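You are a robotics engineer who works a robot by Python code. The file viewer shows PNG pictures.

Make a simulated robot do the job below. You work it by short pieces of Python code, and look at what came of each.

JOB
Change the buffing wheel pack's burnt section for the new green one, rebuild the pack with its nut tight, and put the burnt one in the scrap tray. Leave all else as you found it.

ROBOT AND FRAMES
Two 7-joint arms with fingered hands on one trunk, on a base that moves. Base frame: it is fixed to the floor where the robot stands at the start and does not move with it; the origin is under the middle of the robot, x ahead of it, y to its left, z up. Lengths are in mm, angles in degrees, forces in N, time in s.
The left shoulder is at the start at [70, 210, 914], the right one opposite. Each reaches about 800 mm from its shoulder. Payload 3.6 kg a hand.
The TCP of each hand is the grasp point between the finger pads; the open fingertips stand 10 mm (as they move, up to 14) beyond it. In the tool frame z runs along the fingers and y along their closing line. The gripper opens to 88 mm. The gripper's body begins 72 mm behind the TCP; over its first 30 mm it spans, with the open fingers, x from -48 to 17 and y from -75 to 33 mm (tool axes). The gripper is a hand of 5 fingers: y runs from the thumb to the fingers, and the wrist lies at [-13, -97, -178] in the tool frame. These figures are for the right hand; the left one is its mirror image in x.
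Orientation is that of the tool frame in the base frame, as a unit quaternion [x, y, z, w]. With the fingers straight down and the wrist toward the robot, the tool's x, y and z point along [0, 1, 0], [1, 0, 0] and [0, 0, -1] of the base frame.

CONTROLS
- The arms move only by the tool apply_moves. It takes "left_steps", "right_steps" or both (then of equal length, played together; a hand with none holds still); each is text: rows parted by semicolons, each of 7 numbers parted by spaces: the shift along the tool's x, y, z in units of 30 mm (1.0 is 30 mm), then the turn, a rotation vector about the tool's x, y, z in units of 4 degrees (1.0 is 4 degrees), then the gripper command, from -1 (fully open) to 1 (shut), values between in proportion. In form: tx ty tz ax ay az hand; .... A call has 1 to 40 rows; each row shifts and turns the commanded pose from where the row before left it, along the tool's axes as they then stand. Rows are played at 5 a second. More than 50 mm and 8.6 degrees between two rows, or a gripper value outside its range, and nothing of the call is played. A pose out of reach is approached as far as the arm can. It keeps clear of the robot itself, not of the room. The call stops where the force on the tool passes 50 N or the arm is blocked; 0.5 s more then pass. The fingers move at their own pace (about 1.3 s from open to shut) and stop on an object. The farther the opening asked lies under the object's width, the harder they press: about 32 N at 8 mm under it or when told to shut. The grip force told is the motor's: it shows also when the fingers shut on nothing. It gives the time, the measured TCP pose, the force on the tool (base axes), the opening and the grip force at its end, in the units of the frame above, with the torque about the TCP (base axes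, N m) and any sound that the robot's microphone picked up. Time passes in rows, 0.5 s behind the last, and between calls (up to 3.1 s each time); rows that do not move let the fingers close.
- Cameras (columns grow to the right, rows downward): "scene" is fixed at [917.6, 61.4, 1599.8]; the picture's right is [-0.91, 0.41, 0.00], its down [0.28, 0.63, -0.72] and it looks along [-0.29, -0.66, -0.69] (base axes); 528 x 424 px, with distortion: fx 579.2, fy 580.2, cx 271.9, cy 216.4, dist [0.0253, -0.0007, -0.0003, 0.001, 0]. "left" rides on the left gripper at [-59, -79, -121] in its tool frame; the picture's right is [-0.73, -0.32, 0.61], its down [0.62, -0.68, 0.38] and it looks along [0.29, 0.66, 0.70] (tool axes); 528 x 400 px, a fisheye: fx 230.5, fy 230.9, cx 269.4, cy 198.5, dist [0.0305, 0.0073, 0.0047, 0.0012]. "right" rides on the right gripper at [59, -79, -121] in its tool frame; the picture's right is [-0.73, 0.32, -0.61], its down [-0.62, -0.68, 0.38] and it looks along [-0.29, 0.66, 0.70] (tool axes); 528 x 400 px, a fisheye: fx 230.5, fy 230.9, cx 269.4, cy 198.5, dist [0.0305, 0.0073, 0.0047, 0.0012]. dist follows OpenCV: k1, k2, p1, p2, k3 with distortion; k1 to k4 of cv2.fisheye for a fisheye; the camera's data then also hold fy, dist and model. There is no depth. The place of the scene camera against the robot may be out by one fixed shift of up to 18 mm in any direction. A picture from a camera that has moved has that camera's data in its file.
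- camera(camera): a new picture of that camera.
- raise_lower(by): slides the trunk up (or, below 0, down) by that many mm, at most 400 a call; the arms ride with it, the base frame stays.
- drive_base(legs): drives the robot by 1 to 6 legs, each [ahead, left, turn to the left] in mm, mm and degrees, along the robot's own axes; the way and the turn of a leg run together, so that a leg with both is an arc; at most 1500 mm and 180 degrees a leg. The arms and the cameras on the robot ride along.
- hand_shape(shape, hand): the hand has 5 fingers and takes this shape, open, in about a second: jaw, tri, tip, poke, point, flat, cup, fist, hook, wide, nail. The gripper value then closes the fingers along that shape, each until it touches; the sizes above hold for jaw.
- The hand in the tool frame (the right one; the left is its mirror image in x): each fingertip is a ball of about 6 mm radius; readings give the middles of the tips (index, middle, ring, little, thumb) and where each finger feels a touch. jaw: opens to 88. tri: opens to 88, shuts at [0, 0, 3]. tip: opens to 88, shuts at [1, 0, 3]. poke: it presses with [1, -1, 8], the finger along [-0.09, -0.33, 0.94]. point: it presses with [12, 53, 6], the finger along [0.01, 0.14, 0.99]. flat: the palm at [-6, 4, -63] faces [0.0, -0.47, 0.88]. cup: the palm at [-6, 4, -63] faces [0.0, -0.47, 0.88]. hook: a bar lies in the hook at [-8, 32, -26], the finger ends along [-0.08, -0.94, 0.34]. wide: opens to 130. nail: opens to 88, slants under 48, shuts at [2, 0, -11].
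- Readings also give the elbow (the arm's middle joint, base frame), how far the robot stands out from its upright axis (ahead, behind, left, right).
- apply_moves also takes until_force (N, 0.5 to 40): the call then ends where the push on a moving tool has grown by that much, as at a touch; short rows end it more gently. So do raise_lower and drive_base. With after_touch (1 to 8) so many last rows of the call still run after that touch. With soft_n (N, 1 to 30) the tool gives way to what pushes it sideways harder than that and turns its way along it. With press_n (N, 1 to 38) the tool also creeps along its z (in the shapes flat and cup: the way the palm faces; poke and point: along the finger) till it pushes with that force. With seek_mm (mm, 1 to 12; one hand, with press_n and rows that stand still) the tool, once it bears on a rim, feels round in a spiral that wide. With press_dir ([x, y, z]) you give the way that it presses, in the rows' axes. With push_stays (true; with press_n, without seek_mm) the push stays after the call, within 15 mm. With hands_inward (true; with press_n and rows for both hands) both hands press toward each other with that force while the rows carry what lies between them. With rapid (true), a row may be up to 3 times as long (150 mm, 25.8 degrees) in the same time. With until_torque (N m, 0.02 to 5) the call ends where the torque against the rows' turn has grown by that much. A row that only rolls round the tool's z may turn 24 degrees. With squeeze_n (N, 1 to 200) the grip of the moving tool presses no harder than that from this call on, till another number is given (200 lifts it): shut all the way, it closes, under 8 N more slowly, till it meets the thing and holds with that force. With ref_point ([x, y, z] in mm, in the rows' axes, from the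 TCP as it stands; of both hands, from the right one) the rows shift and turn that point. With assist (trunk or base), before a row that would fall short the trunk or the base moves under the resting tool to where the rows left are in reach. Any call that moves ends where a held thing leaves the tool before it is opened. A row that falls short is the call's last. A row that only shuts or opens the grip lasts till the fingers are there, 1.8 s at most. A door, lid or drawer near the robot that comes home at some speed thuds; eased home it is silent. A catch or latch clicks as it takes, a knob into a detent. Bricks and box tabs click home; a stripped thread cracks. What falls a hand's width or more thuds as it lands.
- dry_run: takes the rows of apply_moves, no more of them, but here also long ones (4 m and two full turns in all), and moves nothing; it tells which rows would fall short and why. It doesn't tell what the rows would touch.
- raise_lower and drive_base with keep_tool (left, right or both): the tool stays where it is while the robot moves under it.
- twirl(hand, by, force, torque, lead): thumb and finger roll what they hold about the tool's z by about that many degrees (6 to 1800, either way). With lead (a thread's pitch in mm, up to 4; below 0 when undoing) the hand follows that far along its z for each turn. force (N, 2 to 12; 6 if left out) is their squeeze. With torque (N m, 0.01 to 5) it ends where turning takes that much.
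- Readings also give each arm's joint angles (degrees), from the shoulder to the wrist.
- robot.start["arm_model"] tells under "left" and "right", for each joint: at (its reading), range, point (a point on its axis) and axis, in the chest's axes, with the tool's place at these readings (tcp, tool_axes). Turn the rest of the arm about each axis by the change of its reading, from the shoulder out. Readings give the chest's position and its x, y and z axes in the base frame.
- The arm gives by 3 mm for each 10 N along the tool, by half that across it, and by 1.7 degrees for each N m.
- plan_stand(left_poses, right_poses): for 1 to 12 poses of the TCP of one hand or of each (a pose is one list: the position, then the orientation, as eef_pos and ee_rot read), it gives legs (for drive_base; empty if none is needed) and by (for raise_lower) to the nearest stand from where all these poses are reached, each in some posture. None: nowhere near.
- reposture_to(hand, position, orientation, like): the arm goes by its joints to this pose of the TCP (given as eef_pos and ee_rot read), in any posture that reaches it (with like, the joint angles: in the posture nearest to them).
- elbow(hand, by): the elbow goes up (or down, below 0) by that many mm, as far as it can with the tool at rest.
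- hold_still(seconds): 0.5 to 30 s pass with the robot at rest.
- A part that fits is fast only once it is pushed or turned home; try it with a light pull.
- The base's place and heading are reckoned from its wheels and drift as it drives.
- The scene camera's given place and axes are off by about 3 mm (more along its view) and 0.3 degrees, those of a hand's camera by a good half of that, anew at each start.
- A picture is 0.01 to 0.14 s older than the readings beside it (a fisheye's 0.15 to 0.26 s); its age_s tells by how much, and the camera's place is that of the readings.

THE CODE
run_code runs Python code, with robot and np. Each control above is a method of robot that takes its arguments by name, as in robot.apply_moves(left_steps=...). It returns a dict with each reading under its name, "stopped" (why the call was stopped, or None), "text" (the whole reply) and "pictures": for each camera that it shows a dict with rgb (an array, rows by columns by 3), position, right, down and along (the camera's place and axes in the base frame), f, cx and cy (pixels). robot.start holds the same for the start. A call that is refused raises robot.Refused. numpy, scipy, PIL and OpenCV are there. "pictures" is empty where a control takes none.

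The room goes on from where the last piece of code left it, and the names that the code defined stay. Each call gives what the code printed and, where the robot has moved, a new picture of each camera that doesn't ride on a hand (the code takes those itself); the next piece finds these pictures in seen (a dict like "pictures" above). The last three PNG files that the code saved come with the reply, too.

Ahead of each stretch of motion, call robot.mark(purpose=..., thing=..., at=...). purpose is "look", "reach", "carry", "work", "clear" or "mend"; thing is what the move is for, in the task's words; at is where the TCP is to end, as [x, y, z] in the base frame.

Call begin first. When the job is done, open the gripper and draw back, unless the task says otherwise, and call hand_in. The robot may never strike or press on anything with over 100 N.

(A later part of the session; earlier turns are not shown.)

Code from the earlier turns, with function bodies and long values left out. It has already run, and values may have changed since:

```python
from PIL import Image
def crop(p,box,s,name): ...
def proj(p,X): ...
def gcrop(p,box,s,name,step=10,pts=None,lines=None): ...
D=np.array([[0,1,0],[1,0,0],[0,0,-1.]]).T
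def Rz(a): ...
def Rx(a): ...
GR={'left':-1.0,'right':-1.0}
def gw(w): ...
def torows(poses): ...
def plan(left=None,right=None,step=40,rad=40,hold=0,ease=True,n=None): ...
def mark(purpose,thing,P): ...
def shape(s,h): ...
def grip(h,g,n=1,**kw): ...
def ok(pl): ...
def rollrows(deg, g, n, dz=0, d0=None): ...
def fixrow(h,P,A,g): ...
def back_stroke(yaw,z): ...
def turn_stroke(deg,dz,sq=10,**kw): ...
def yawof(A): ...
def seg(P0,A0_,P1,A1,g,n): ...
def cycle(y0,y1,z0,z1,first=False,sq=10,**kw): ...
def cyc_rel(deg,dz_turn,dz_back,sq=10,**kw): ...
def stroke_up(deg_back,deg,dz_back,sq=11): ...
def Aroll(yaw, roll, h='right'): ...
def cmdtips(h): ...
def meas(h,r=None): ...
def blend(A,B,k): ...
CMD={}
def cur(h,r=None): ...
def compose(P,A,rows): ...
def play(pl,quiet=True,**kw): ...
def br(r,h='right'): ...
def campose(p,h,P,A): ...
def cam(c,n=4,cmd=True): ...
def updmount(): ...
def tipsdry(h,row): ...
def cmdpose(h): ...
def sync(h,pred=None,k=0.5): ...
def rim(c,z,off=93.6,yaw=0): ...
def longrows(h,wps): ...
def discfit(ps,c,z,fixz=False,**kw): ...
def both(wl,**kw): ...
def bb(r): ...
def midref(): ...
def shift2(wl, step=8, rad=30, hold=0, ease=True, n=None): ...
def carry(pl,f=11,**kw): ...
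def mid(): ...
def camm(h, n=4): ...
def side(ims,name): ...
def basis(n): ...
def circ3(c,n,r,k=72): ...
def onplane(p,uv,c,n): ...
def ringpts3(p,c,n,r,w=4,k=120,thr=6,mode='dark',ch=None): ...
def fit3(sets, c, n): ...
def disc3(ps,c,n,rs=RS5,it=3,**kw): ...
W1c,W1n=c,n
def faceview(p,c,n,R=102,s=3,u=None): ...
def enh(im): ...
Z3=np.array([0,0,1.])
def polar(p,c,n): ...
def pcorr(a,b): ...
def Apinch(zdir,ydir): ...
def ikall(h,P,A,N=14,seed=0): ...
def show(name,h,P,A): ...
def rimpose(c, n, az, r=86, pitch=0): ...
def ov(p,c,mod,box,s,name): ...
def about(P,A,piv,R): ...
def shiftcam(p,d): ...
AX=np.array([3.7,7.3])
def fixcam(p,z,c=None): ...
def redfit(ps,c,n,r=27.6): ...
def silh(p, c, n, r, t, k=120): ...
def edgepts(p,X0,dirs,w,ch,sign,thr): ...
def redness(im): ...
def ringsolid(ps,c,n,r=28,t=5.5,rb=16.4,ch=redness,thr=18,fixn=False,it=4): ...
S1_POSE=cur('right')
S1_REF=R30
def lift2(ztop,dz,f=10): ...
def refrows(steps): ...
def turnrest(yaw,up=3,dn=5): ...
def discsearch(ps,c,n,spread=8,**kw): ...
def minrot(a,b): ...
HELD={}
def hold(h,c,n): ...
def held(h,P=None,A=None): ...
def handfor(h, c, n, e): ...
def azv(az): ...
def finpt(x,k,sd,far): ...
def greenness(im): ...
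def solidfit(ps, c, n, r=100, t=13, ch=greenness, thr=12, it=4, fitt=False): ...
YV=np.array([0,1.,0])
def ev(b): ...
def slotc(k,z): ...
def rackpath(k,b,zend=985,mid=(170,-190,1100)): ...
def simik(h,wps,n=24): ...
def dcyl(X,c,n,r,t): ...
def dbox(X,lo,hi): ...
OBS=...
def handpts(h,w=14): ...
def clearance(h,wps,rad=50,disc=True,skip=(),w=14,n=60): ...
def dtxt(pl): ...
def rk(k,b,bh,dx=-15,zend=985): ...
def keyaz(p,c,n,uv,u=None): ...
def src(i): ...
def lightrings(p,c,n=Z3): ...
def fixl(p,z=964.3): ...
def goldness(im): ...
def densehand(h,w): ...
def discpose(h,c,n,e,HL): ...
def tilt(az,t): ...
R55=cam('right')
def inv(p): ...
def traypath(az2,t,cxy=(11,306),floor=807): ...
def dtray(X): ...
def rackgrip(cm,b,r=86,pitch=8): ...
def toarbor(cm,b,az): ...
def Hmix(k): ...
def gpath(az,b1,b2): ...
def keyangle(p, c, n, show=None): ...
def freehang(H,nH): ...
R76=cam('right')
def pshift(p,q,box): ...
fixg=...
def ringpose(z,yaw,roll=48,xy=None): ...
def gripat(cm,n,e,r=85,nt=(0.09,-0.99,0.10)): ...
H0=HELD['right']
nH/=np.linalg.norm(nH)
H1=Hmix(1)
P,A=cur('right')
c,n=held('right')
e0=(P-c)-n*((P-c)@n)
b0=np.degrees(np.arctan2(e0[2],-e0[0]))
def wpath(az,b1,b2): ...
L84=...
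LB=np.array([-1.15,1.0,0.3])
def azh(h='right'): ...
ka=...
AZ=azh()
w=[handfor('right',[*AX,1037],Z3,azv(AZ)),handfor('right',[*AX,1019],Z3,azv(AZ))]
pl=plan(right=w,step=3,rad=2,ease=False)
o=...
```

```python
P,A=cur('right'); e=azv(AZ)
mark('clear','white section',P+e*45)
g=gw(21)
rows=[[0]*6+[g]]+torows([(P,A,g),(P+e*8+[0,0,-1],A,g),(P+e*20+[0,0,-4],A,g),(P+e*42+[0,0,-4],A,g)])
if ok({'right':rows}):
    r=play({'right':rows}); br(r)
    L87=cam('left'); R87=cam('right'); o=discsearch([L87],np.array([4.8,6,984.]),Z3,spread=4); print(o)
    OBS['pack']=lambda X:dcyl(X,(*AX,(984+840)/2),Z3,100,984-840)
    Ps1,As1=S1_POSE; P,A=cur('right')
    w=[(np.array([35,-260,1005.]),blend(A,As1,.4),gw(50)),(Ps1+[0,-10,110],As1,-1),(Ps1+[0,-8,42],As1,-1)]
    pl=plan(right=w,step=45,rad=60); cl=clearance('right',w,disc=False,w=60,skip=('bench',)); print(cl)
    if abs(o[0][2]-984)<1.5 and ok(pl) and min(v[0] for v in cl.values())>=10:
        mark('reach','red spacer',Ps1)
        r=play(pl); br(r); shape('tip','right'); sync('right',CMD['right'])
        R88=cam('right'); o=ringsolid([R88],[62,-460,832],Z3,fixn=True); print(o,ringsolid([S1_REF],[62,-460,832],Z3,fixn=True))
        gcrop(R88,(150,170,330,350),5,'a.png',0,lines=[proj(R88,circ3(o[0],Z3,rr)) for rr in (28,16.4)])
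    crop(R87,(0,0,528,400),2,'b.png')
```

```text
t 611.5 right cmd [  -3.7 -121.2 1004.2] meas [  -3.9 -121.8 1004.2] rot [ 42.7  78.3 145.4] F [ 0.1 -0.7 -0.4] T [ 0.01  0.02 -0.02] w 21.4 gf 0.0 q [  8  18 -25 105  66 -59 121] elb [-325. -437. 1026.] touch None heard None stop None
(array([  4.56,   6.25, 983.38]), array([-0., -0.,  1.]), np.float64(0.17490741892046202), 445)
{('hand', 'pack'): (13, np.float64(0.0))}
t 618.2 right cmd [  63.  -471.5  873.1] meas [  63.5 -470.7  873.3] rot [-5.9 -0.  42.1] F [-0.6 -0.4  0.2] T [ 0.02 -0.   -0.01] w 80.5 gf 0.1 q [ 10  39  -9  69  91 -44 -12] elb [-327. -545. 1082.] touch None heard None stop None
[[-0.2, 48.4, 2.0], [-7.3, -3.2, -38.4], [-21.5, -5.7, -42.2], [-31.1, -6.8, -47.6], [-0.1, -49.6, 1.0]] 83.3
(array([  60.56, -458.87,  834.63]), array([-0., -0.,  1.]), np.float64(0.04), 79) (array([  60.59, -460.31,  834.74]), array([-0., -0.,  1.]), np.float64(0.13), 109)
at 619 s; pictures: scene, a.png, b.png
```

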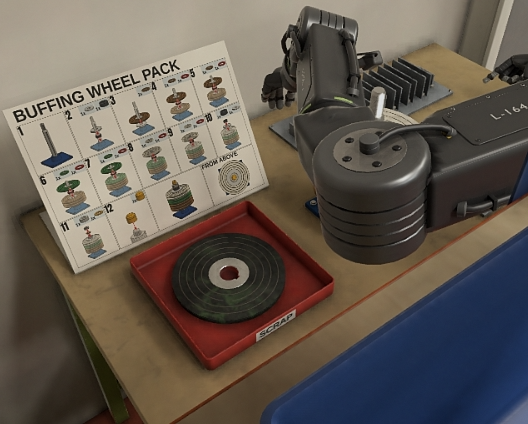

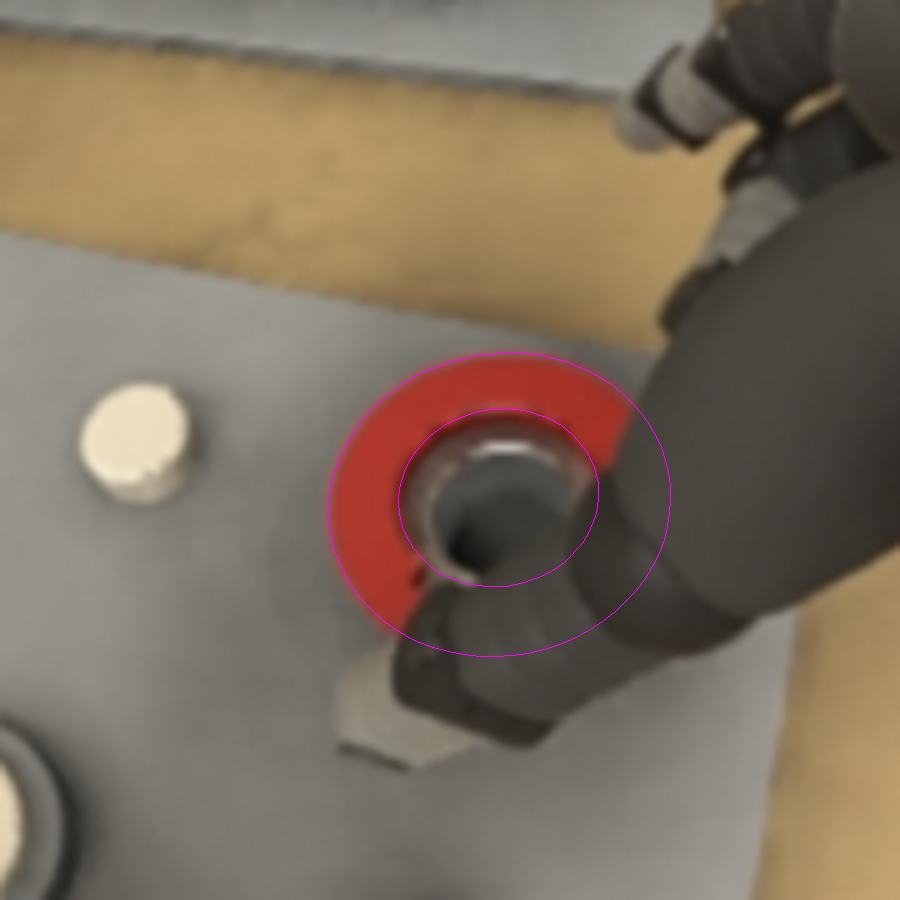

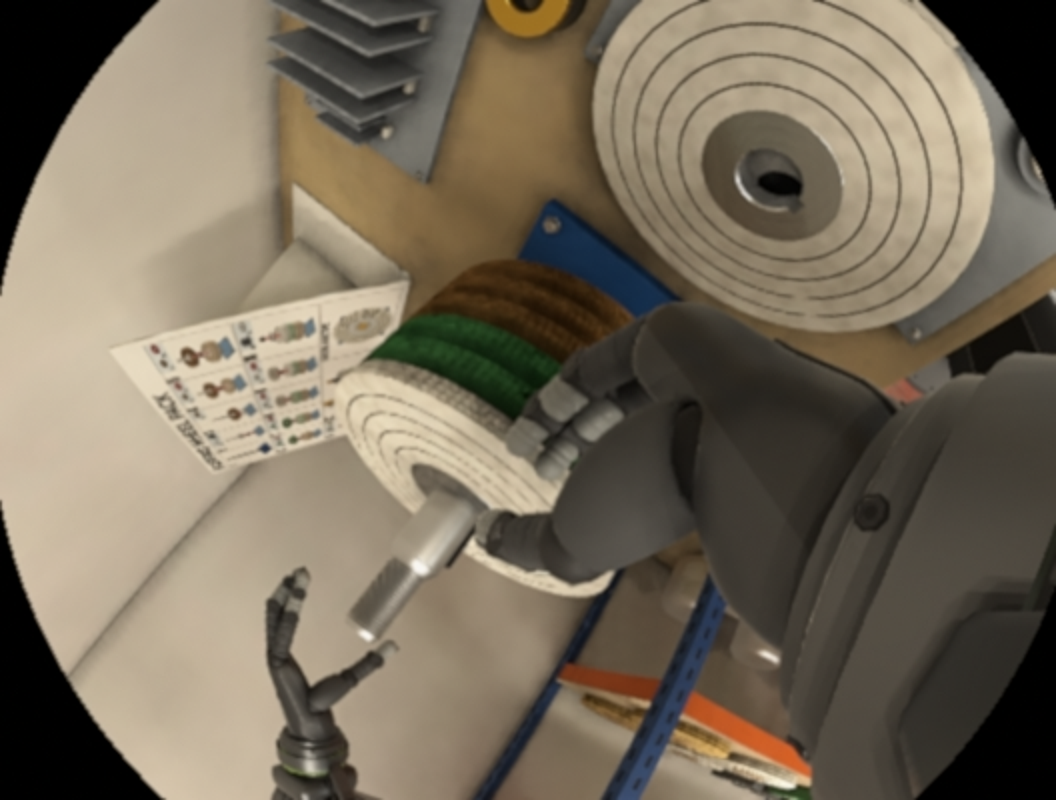

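```python
r=play(plan(right=[(Ps1+[0,0.8,10],As1,gw(72)),(Ps1+[0,0.8,0.3],As1,gw(70))],step=12,rad=8)); br(r)
R89=cam('right'); print(pshift(S1_REF,R89,(205,200,275,275)))
o1=ringsolid([R89],[61,-460,834],Z3,fixn=True); o0=ringsolid([S1_REF],[61,-460,834],Z3,fixn=True); print(o1[0]-cur('right')[0],o0[0]-S1_POSE[0])
side([gcrop(p,(170,170,330,330),4.4,'a.png',10) for p in (S1_REF,R89)],'a.png')
```

```text
t 623.2 right cmd [  63.  -462.6  831.4] meas [  61.9 -462.8  831.3] rot [-5.9 -0.1 42.2] F [-0.4  0.1  0.8] T [-0.04  0.01  0.01] w 67.6 gf 0.2 q [ 12  34  -9  60  93 -43 -21] elb [-315. -519. 1066.] touch None heard None stop None
(array([ 0.73, -0.92], dtype=float32), 0.9805874780510583)
[-1.23  3.2   2.89] [-2.32  3.18  3.53]
at 623 s; pictures: scene, a.png
```

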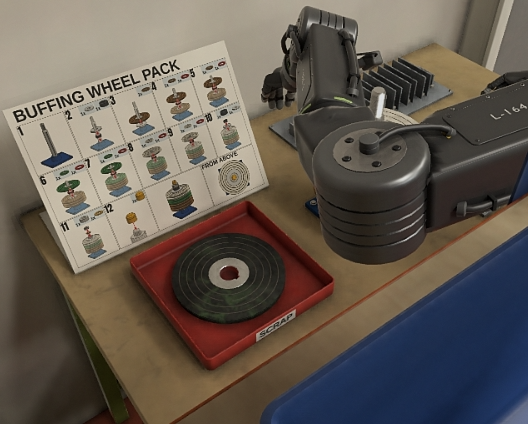

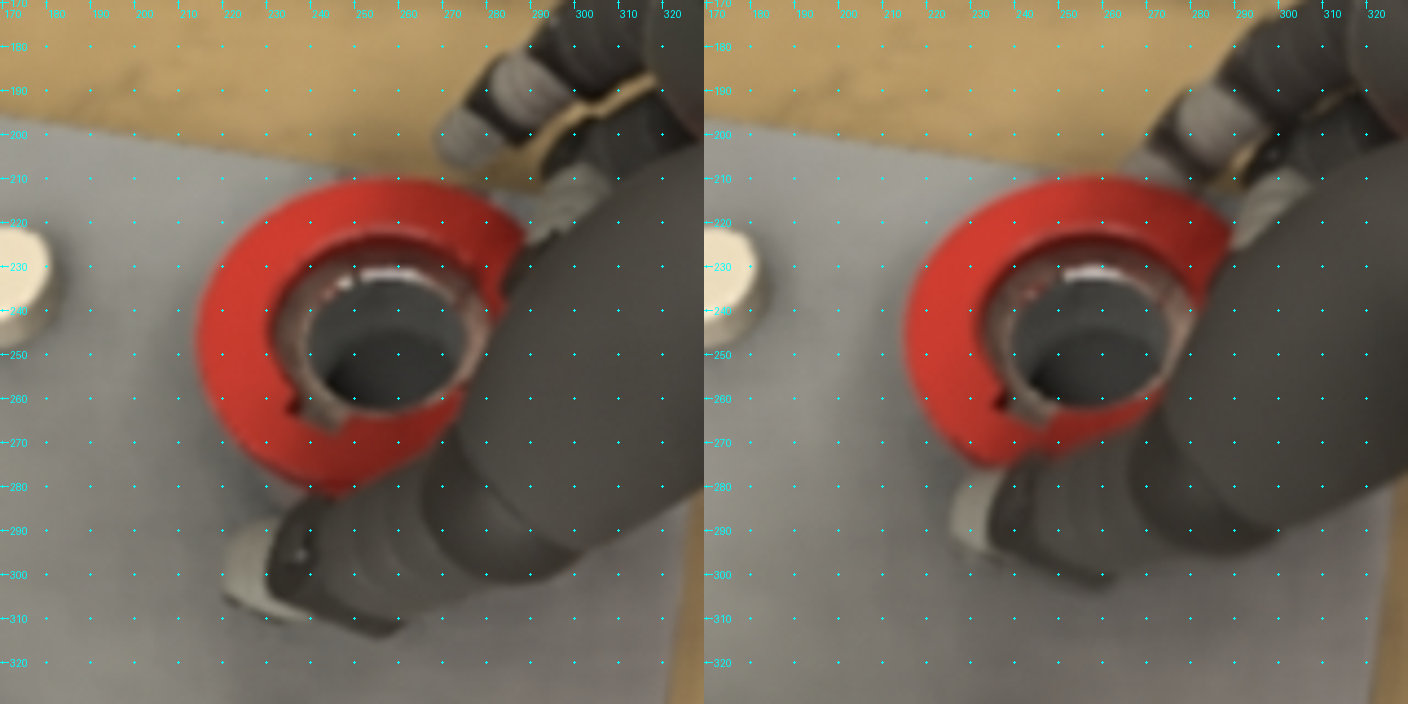

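```python
P,A=cur('right'); P1=P+[0,0.3,1.5]
r=play({'right':torows([(P,A,GR['right']),(P1,A,GR['right'])])+[[0]*6+[gw(36)]]},squeeze_n=7); br(r); print(r['right_fingertips'])
P,A=cur('right'); mark('carry','red spacer',[4,5,998])
r=play(plan(right=[(P+[0,0,22],A)],step=7)); br(r)
R90=cam('right'); o=ringsolid([R90],cur('right')[0]+[-1,2,1.5],Z3); print(o,o[0]-cur('right')[0])
side([crop(R90,(170,170,330,330),4.4,'a.png'),Image.fromarray(faceview(R90,o[0],o[1],R=32,s=10))],'a.png')
```

```text
t 627.0 right cmd [  63.1 -462.4  832.8] meas [  62.4 -463.2  831.1] rot [-5.9 -0.1 42.2] F [0.8 0.3 0.5] T [-0.   -0.02 -0.01] w 50.1 gf 7.5 q [ 12  34  -9  60  93 -43 -21] elb [-311. -522. 1069.] touch [[0.6, 25.4, 3.0], None, None, None, [0.5, -28.9, 2.0]] heard None stop None
[[0.2, 30.0, 2.6], [-7.0, -2.8, -45.3], [-20.9, -6.6, -51.2], [-31.0, -6.8, -55.8], [0.1, -33.7, 3.0]]
t 628.7 right cmd [  63.2 -462.6  854.6] meas [  63.6 -463.7  855.4] rot [-6.  -0.1 42. ] F [-0.3  0.2  0.7] T [-0.01 -0.01  0.02] w 49.8 gf 7.2 q [ 10  36 -10  66  91 -43 -15] elb [-324. -532. 1075.] touch [[-0.3, 27.2, 2.8], None, None, None, [-0.4, -27.9, 1.9]] heard None stop None
(array([  62.78, -459.6 ,  854.09]), array([-0.01, -0.01,  1.  ]), np.float64(0.08), 103) [-0.4   2.98 -0.49]
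at 629 s; pictures: scene, a.png
```

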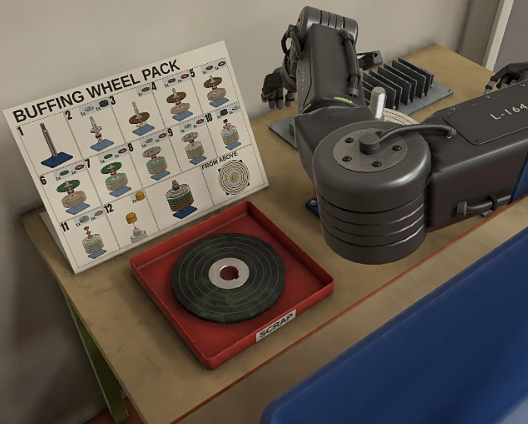

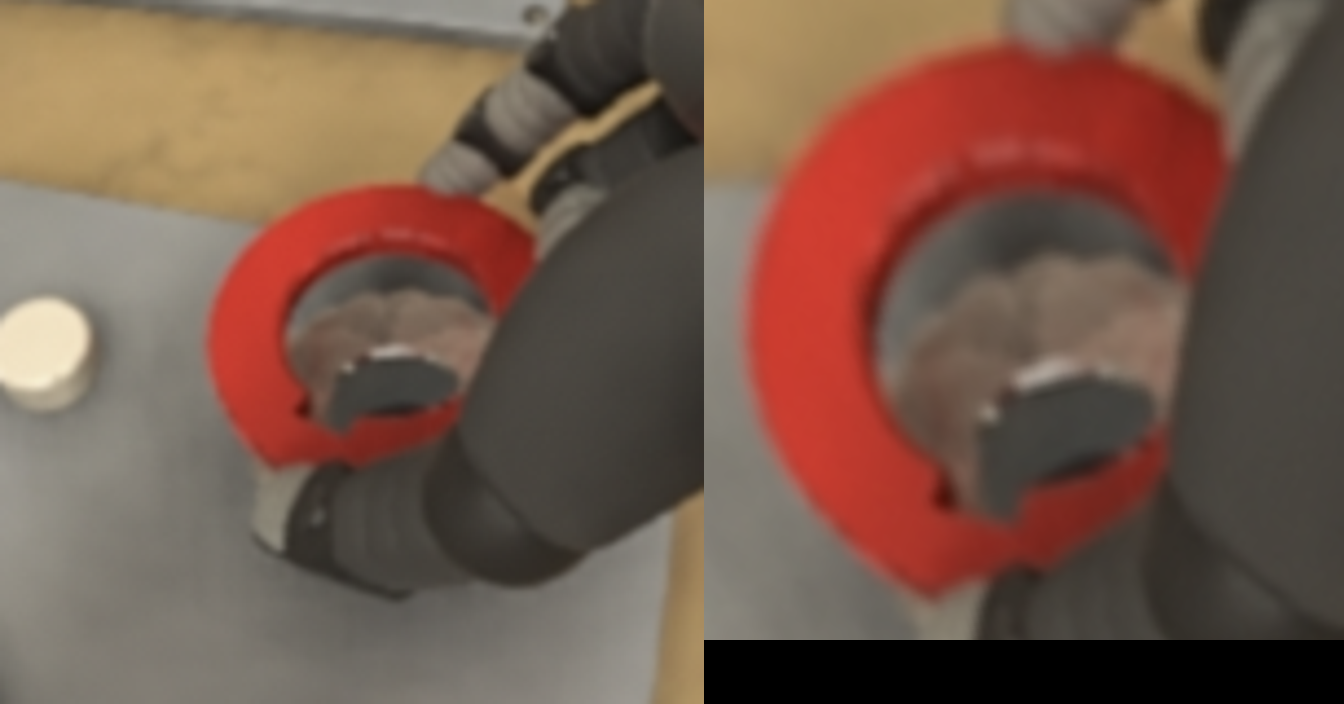

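```python
P,A=cur('right'); RING=(A.T@np.array([-0.5,2.3,0.2]),A.T@Z3)
def ringpose(z,yaw,roll=42,xy=None):
    A=Rz(yaw)@Rx(roll)@D; return np.array([*(AX if xy is None else xy),z])-A@RING[0],A
YS=8.5; Pt,At=ringpose(1092,YS)
w=[(P+[0,0,110],A),([20,-220,1090],blend(A,At,.6)),(Pt+[2,-55,18],At),(Pt+[0,0,12],At),(Pt,At)]
pl=plan(right=w,rad=50,step=34); cl=clearance('right',w,rad=50,disc=False,w=56,skip=('bench',)); print(cl)
if ok(pl) and min(v[0] for v in cl.values())>=10:
    r=play(pl)
    r=play(plan(right=[ringpose(1031,YS)],step=13),until_force=3); br(r)
    L91=cam('left'); R91=cam('right'); Lc,Rc_=fixg(L91,984),fixg(R91,984)
    o=ringsolid([Lc,Rc_],[*AX,1031],Z3); print(o)
    side([Image.fromarray(faceview(p,o[0],o[1],R=32,s=10)) for p in (Lc,Rc_)],'b.png')
```

```text
{('hand', 'arbor'): (23, np.float64(1.0))}
t 639.6 right cmd [   4.8    5.2 1030.8] meas [   5.1    4.3 1031.5] rot [ 8.4  0.  41.8] F [0.  0.1 0.1] T [ 0.01 -0.02 -0.01] w 49.5 gf 7.3 q [ 39  13 -61 103  23 -58  78] elb [-195. -393. 1085.] touch [[0.8, 27.1, 2.7], None, None, None, [0.1, -29.0, 2.0]] heard None stop None
  bias [ 0.8 -1.4 -0.5] 0.18 388
  bias [-0.8  1.8 -0.3] 0.17 324
(array([   3.67,    5.23, 1031.87]), array([ 0.01, -0.05,  1.  ]), np.float64(0.13), 220)
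at 640 s; pictures: scene, b.png
```

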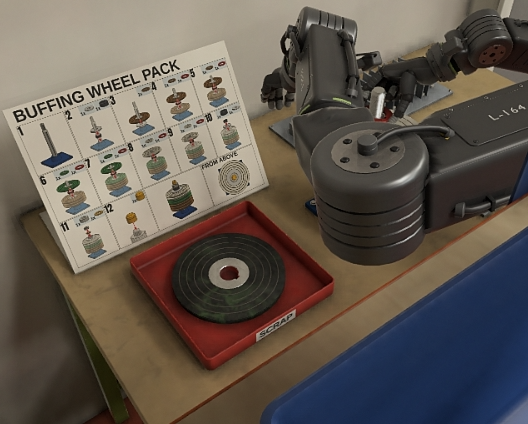

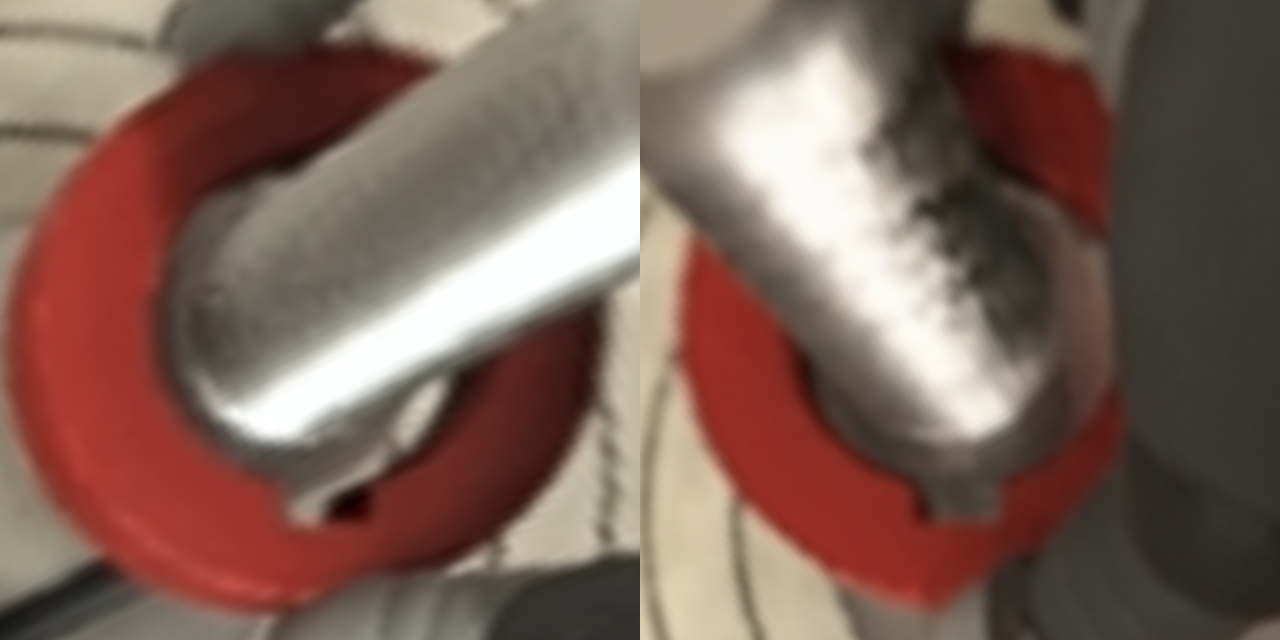

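```python
P,A=cur('right'); P1,A1=about(P,A,o[0],Rz(-0.8)@Rx(-1.5)); P1=P1+[0,1.8,0]
r=play(plan(right=[(P1+[0,0,-1],A1),(P1+[0,0,-34],A1)],step=3,rad=1,ease=False),until_force=2.8); br(r); print(r['right_fingertips'])
L92=cam('left'); R92=cam('right'); side([crop(L92,(370,70,510,240),5,'a.png'),crop(R92,(170,150,330,340),4.5,'a.png')],'a.png')
for nm,p in (('R87',R87),('R55',R55),('R91',R91)):
    print(nm,discsearch([p],W1c,W1n,spread=3))
gcrop(R87,(280,0,510,180),5,'b.png',0)
```

```text
t 646.0 right cmd [  4.7   6.8 997. ] meas [  4.2   6.4 997.9] rot [ 7.9  0.3 40.2] F [ 0.5 -1.2  1.3] T [ 0.03 -0.01  0.02] w 50.1 gf 6.9 q [ 37  12 -63  99  20 -55  78] elb [-199. -394. 1078.] touch [[0.9, 26.9, 2.8], None, None, None, [0.8, -29.1, 3.4]] heard None stop None
[[0.2, 30.0, 2.6], [-7.1, -1.9, -49.4], [-20.5, -4.1, -55.5], [-30.9, -5.3, -58.2], [0.6, -33.4, 3.4]]
R87 (array([ -10.07, -191.55,  841.58]), array([-0.01,  0.29,  0.96]), np.float64(0.17387812980306094), 462)
R55 (array([ -13.49, -187.8 ,  840.17]), array([-0.01,  0.27,  0.96]), np.float64(0.18163774566084356), 431)
R91 (array([ -11.82, -187.63,  841.95]), array([-0.01,  0.33,  0.95]), np.float64(0.18123018549731995), 100)
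at 646 s; pictures: scene, a.png, b.png
```

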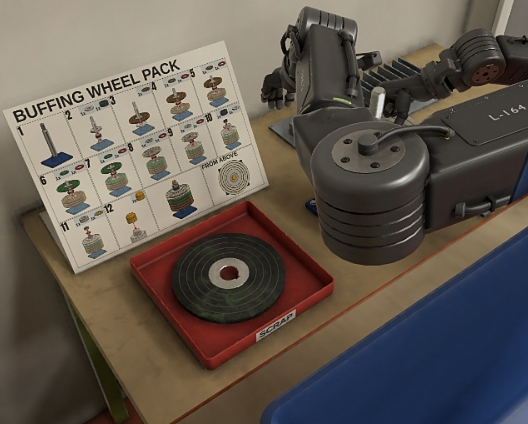

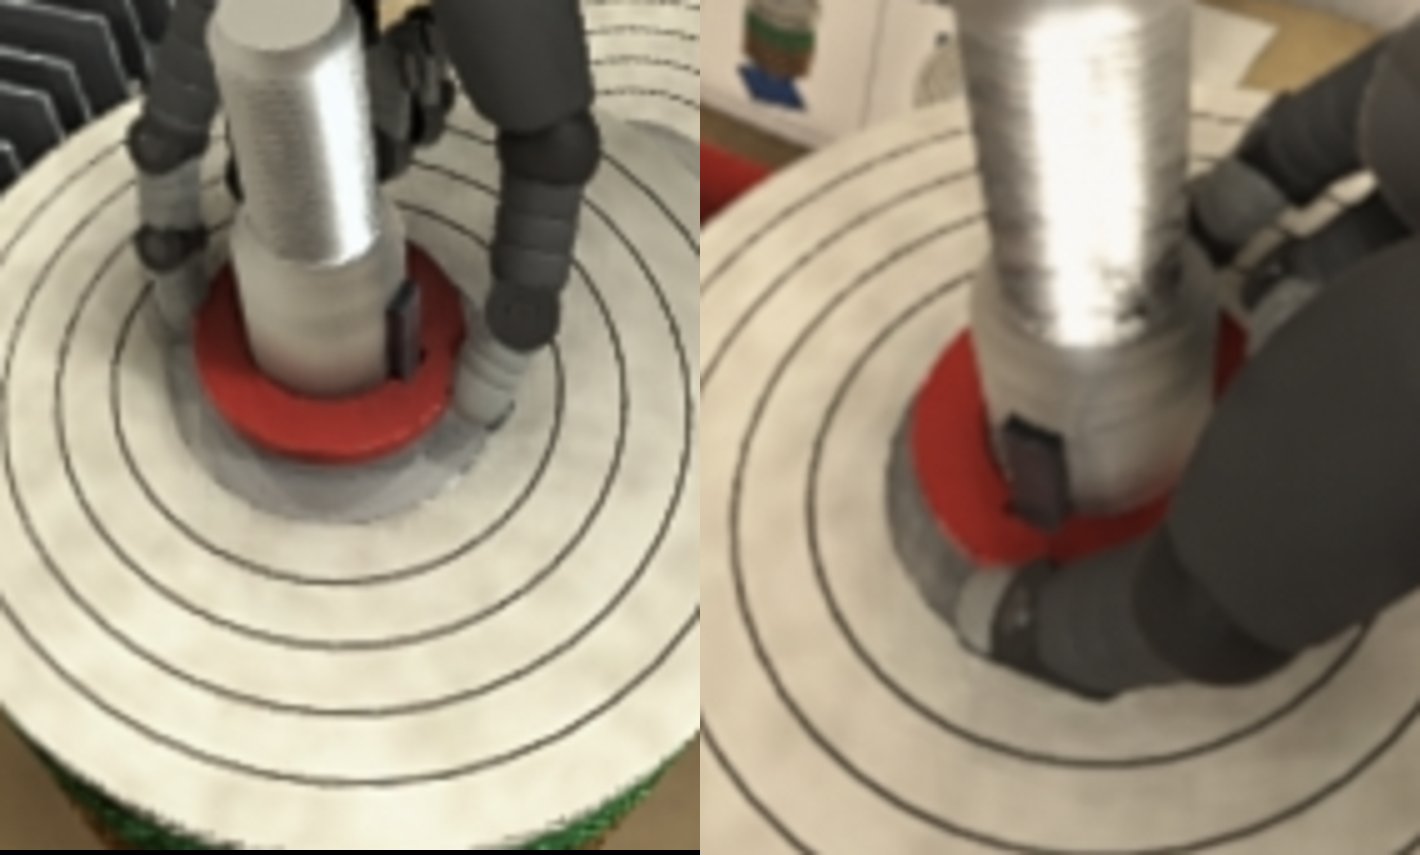

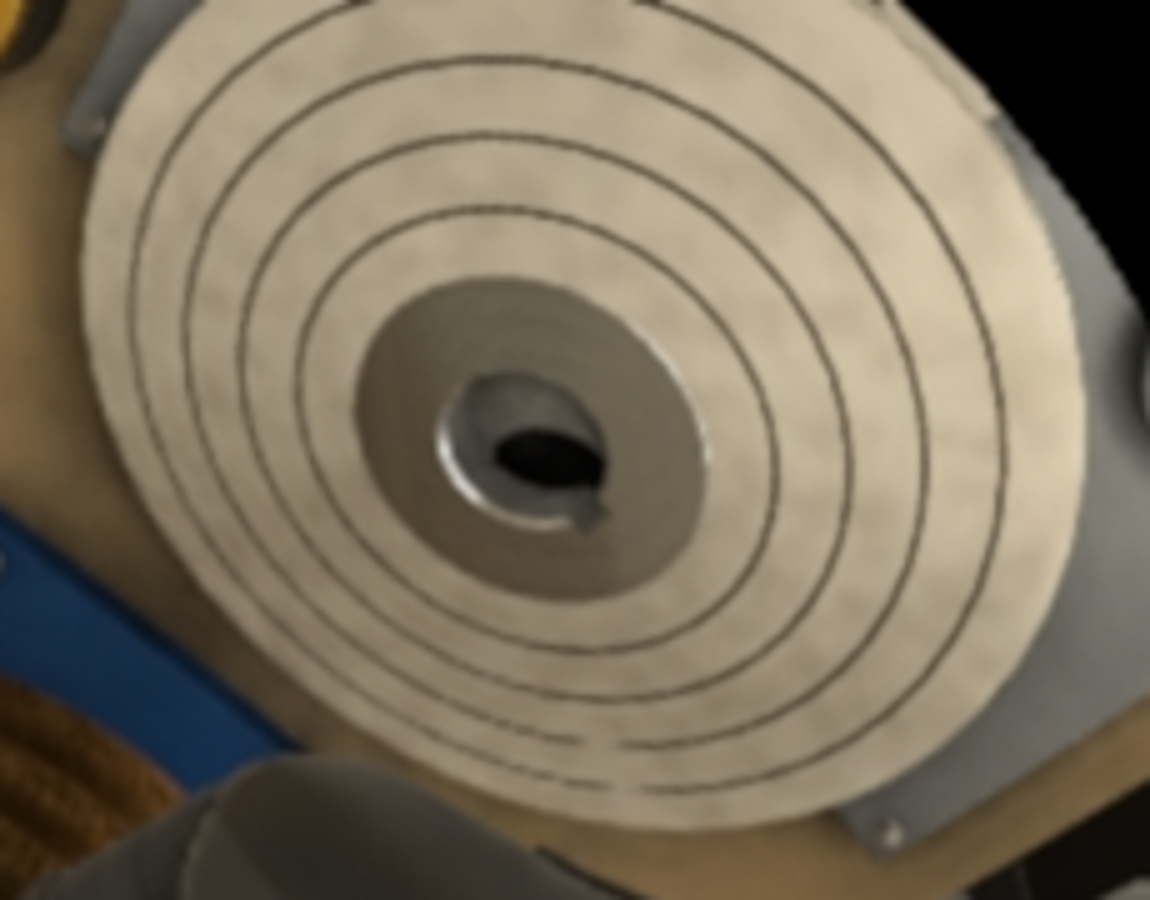

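```python
W1c,W1n=np.array([-11,-191,842.]),np.array([-0.005,0.285,0.958]); W1n/=np.linalg.norm(W1n)
o=discsearch([R87],W1c,W1n,spread=3); print(keyangle(R87,o[0],o[1]))
cands=[(k,v) for k,v in list(globals().items()) if isinstance(v,dict) and 'rgb' in v and 'hand' in v and k[0] in 'LR' and k[1:].isdigit() and int(k[1:])>=22]
for k,p in cands:
    h_=(p['position']-W1c)@W1n; uv=proj(p,np.array([-15,-250,825.]))
    if h_<110 and -30<uv[0]<560 and -30<uv[1]<430: print(k,round(h_),p['position'].round(),uv.round())
side([crop(R89,(0,60,150,330),3,'a.png'),crop(R76,(0,60,150,330),3,'a.png'),crop(R88,(0,60,150,330),3,'a.png')],'a.png')
side([Image.fromarray(faceview(p,*discsearch([p],W1c,W1n,spread=3)[:2],R=35,s=8)) for p in (R87,R55)],'b.png')
```

```text
(np.float64(167.5), np.float64(191.5), np.float64(179.5))
R29 38 [ -21. -492.  971.] [ 37. 266.]
R30 28 [ -19. -492.  960.] [ 29. 261.]
R49 34 [ -23. -521.  976.] [ 52. 277.]
R50 24 [ -22. -518.  964.] [ 46. 273.]
R51 24 [ -22. -518.  965.] [ 45. 273.]
R75 62 [ -22. -526. 1007.] [ 68. 290.]
R76 24 [ -22. -517.  964.] [ 45. 273.]
R77 45 [ -22. -518.  986.] [ 59. 284.]
R88 66 [ -20. -500. 1003.] [ 53. 280.]
R89 28 [ -19. -491.  961.] [ 29. 261.]
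R90 51 [ -19. -491.  984.] [ 45. 274.]
at 646 s; pictures: a.png, b.png
```

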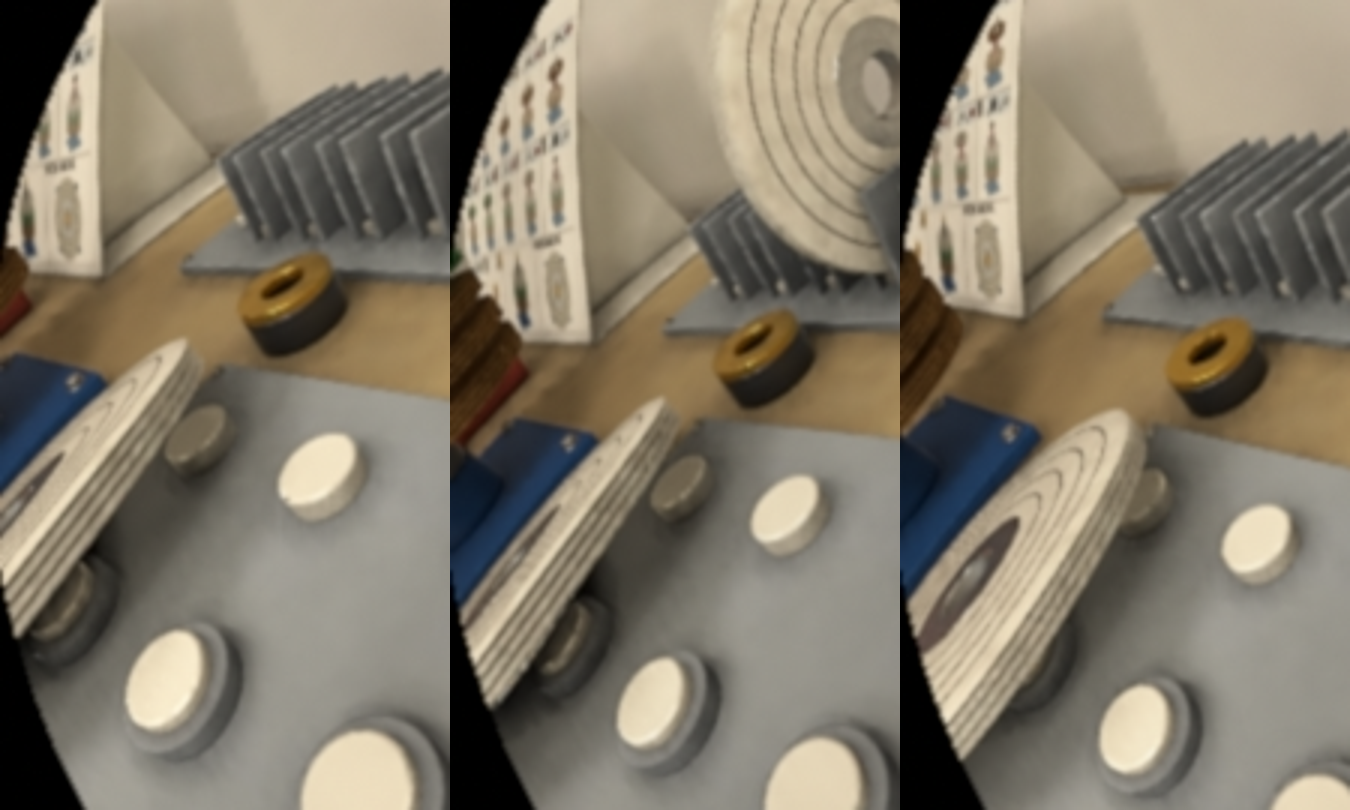

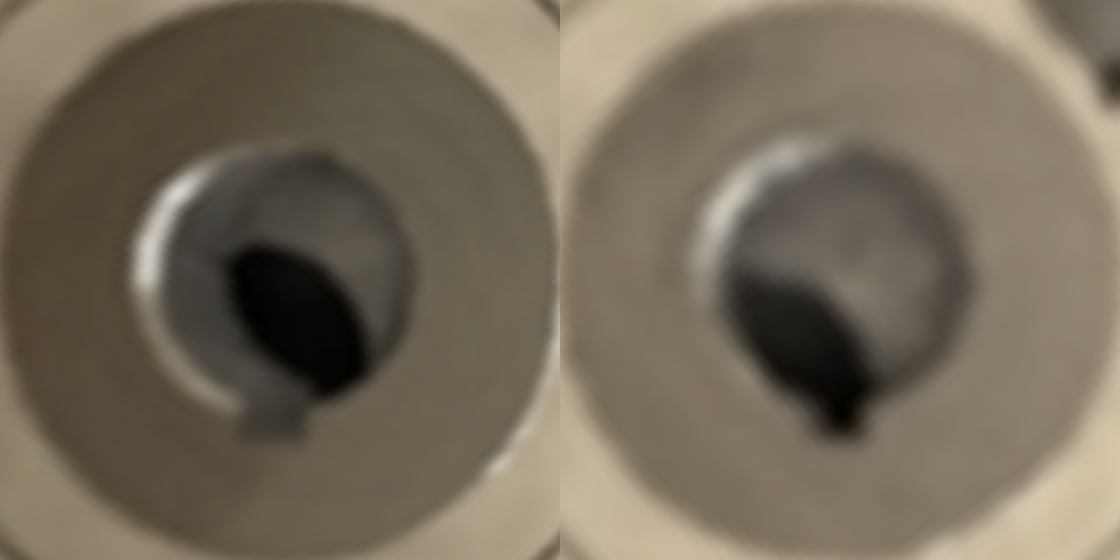

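```python
P,A=cur('right'); Pw1=P-A[:,2]*60
cmW=W1c-6.8*W1n; NT1=(0.11,-0.99,-0.07); AZW=272
pre=gripat(cmW,W1n,azv(AZW),150,NT1); g=gripat(cmW,W1n,azv(AZW),85,NT1); print(g[0],np.degrees(np.arcsin(-g[1][2,2])))
def dpegs(X): return np.min([dcyl(X,(x,y,811),Z3,17,12) for x in (-101,-19,63) for y in (-220,-302,-384,-466)],0)
OBS['pegs']=dpegs; OBS['cap']=lambda X:dcyl(X,(-60,-425,818),Z3,20,26); OBS['nut']=lambda X:dcyl(X,(61,-461,817),Z3,27,22)
OBS['W1']=lambda X:dcyl(X,cmW,W1n,100,14)
print(dpegs(g[0]+densehand('right',30)@g[1].T).min())
w=[(Pw1,A,-1),(np.array([0,-200,1030.]),blend(A,pre[1],.35)),(pre[0]+[0,-10,70],blend(A,pre[1],.9)),pre]
cl=clearance('right',w,disc=False,w=60,skip=('bench','pack')); print(cl,clearance('right',w[:3],disc=False,w=60))
oo=simik('right',w+[g],20); print(oo[-1],min(x[2] for x in oo))
mark('clear','red spacer',Pw1)
r=grip('right',gw(70)); br(r)
pl=plan(right=w,step=42,rad=40)
if ok(pl) and min(v[0] for v in cl.values())>=8:
    mark('reach','white section',g[0]); r=play(pl); br(r); shape('jaw','right'); sync('right',CMD['right'])
    R93=cam('right'); L93=cam('left'); print(discsearch([R93],W1c,W1n,spread=3),ringsolid([fixg(L93,984)],[*AX,990],Z3,fixn=True))
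    gcrop(R93,(60,100,400,400),3,'a.png',0,lines=[proj(R93,circ3(W1c,W1n,rr)) for rr in (100,87,35)]); crop(L93,(288,40,528,290),3,'b.png')
```

```text
[  -7.78 -277.51  859.84] 20.586849020604095
15.492616794827374
{('hand', 'arbor'): (25, np.float64(0.0)), ('hand', 'pegs'): (7, np.float64(1.0)), ('hand', 'cap'): (4, np.float64(1.0)), ('hand', 'nut'): (38, np.float64(1.0))} {('hand', 'arbor'): (25, np.float64(0.05)), ('hand', 'pack'): (-21, np.float64(0.0))}
(array([ 37,  47, -69,  85,  88, -48, 105]), 0, 33, array([-246., -556., 1138.])) 23
t 648.1 right cmd [  3.9   7.3 997.5] meas [  3.5   6.7 997.5] rot [ 7.9  0.3 40.2] F [ 0.1 -0.3  0.2] T [-0.02  0.04  0.  ] w 69.2 gf 0.1 q [ 37  12 -63  99  20 -55  78] elb [-199. -394. 1078.] touch None heard None stop None
at 648 s; pictures: scene
```

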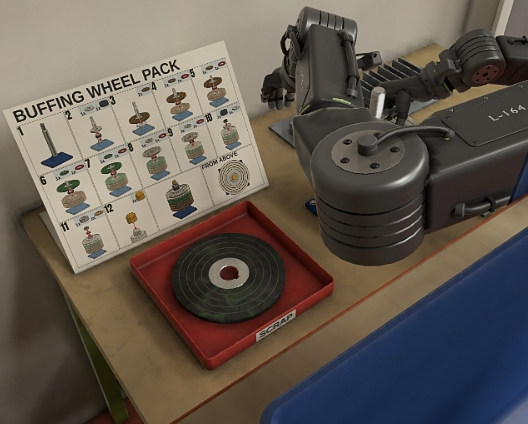

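```python
pre=gripat(cmW,W1n,azv(AZW),130,NT1); pre=(pre[0]+[0,0,18],pre[1])
w=[(Pw1,A,-1),(np.array([0,-200,1030.]),blend(A,pre[1],.35)),(pre[0]+[0,-10,60],blend(A,pre[1],.9)),pre]
cl=clearance('right',w,disc=False,w=70,skip=('bench','pack')); print(cl)
pl=plan(right=w,step=42,rad=40)
if ok(pl) and min(v[0] for v in cl.values())>=8:
    mark('reach','white section',g[0]); r=play(pl); br(r); shape('jaw','right'); sync('right',CMD['right'])
    R93=cam('right'); L93=cam('left'); print(discsearch([R93],W1c,W1n,spread=3),ringsolid([fixg(L93,984)],[*AX,990],Z3,fixn=True))
    gcrop(R93,(60,100,400,400),3,'a.png',0,lines=[proj(R93,circ3(W1c,W1n,rr)) for rr in (100,87,35)]); crop(L93,(288,40,528,290),3,'b.png')
```

```text
{('hand', 'arbor'): (30, np.float64(0.05)), ('hand', 'W1'): (41, np.float64(0.98)), ('hand', 'pegs'): (13, np.float64(1.0)), ('hand', 'cap'): (14, np.float64(1.0))}
t 654.2 right cmd [  -6.1 -320.7  890.6] meas [  -6.  -319.9  891.6] rot [-71.6  68.6  15.1] F [-0.1  0.3  0.8] T [ 0.02  0.01 -0.03] w 82.7 gf 0.1 q [ 19  44 -36  89  78 -68 101] elb [-295. -556. 1103.] touch None heard None stop None
[[4.5, 49.8, 1.8], [-9.0, 45.2, 3.6], [-22.7, 45.4, 0.8], [-35.4, 41.2, -12.7], [-0.1, -50.3, 0.9]] 79.4
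  bias [ 0.8 -0.6 -0.6] 0.17 448
(array([  -9.78, -189.56,  840.68]), array([-0.  ,  0.28,  0.96]), np.float64(0.2791001523932266), 264) (array([  4.74,   6.06, 988.02]), array([-0.,  0.,  1.]), np.float64(0.06), 131)
at 656 s; pictures: scene, a.png, b.png
```

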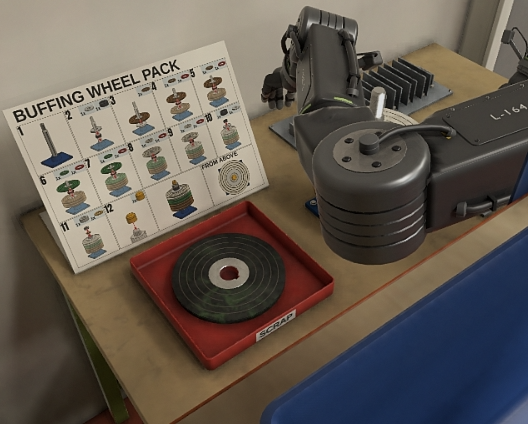

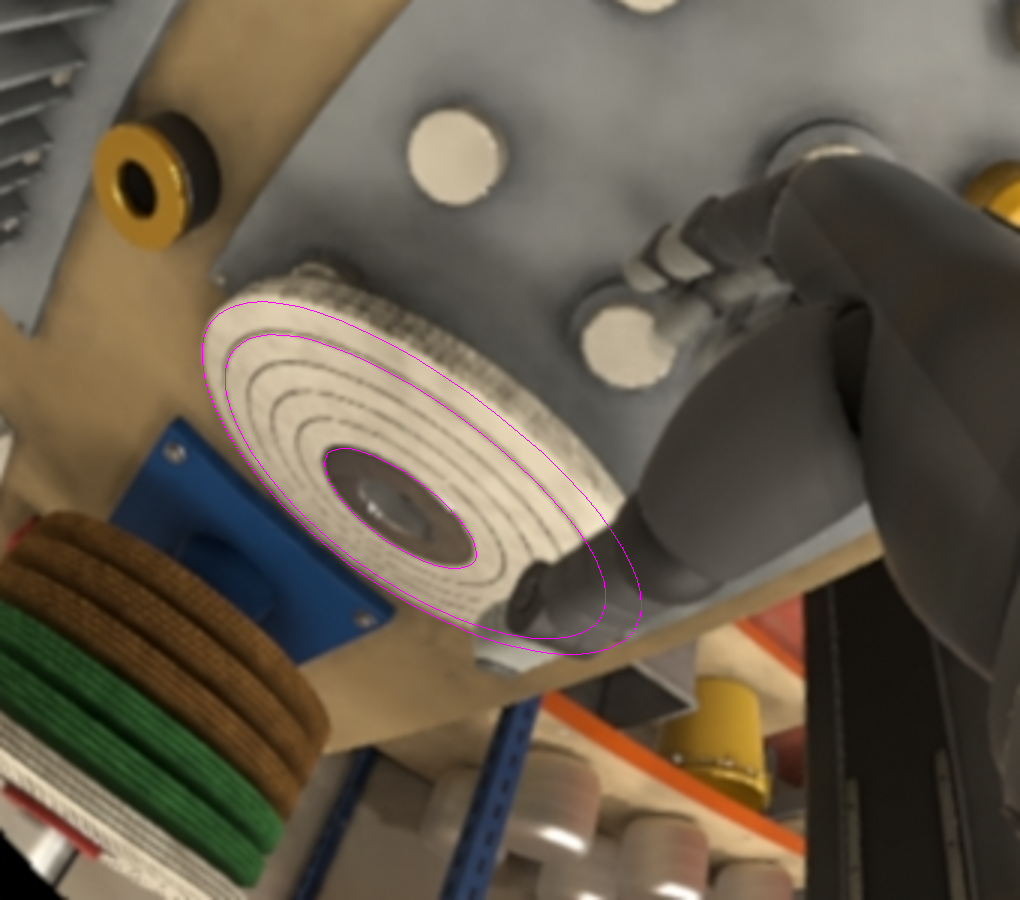

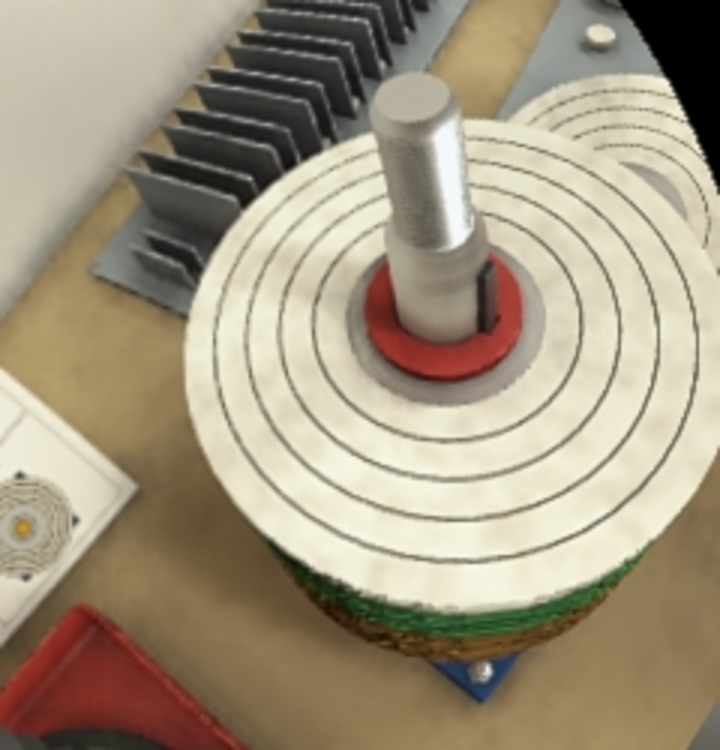

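```python
cmW=np.array([-10.5,-190.5,841.3])-6.8*W1n
a=gripat(cmW,W1n,azv(AZW),112,NT1); g=gripat(cmW,W1n,azv(AZW),84,NT1)
pl=plan(right=[(a[0]+[0,0,3],a[1],gw(40)),(*g,gw(34))],step=7,rad=8)
pl['right']=[r_[:6]+[gw(38)] for r_ in pl['right']]
if ok(pl):
    r=play(pl,until_force=3); br(r)
    if r['stopped'] is None:
        r=grip('right',1,squeeze_n=30); br(r); print(r['right_fingertips'])
        R94=cam('right'); o=discsearch([R94],W1c,W1n,spread=4); print(o); print(hold('right',o[0],o[1]))
        gcrop(R94,(60,100,400,400),3,'a.png',0,lines=[proj(R94,circ3(o[0],o[1],rr)) for rr in (100,87,35)])
```

```text
t 660.7 right cmd [  -7.2 -276.1  858.9] meas [  -6.7 -276.5  859.1] rot [-71.6  68.5  15. ] F [-0.1 -0.9  0.9] T [-0.03  0.03 -0.02] w 37.8 gf 0.0 q [ 20  38 -40  85  72 -65 103] elb [-285. -526. 1083.] touch [None, [-9.8, 41.9, -3.8], None, None, None] heard None stop None
t 662.8 right cmd [  -6.9 -276.2  859. ] meas [  -6.4 -276.3  858.8] rot [-71.5  68.5  15.3] F [-0.3  0.  -0.3] T [-0.01 -0.06 -0.05] w 5.0 gf 30.4 q [ 20  38 -40  85  72 -65 103] elb [-285. -526. 1083.] touch [[6.0, 7.0, 3.4], [-10.4, 2.8, 2.9], [-23.3, 0.9, -0.3], None, [1.5, -8.6, 2.1]] heard None stop None
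[[4.7, 9.6, 4.6], [-10.8, 7.7, 3.3], [-23.3, 3.7, 0.1], [-36.3, 3.5, -9.9], [1.5, -12.0, 2.2]]
(array([  -8.88, -188.69,  843.32]), array([0.11, 0.27, 0.96]), np.float64(0.17996039501151628), 346)
(array([  2.92, -15.9 ,  87.43]), array([ 0.22, -0.97, -0.08]))
at 663 s; pictures: scene, a.png
```

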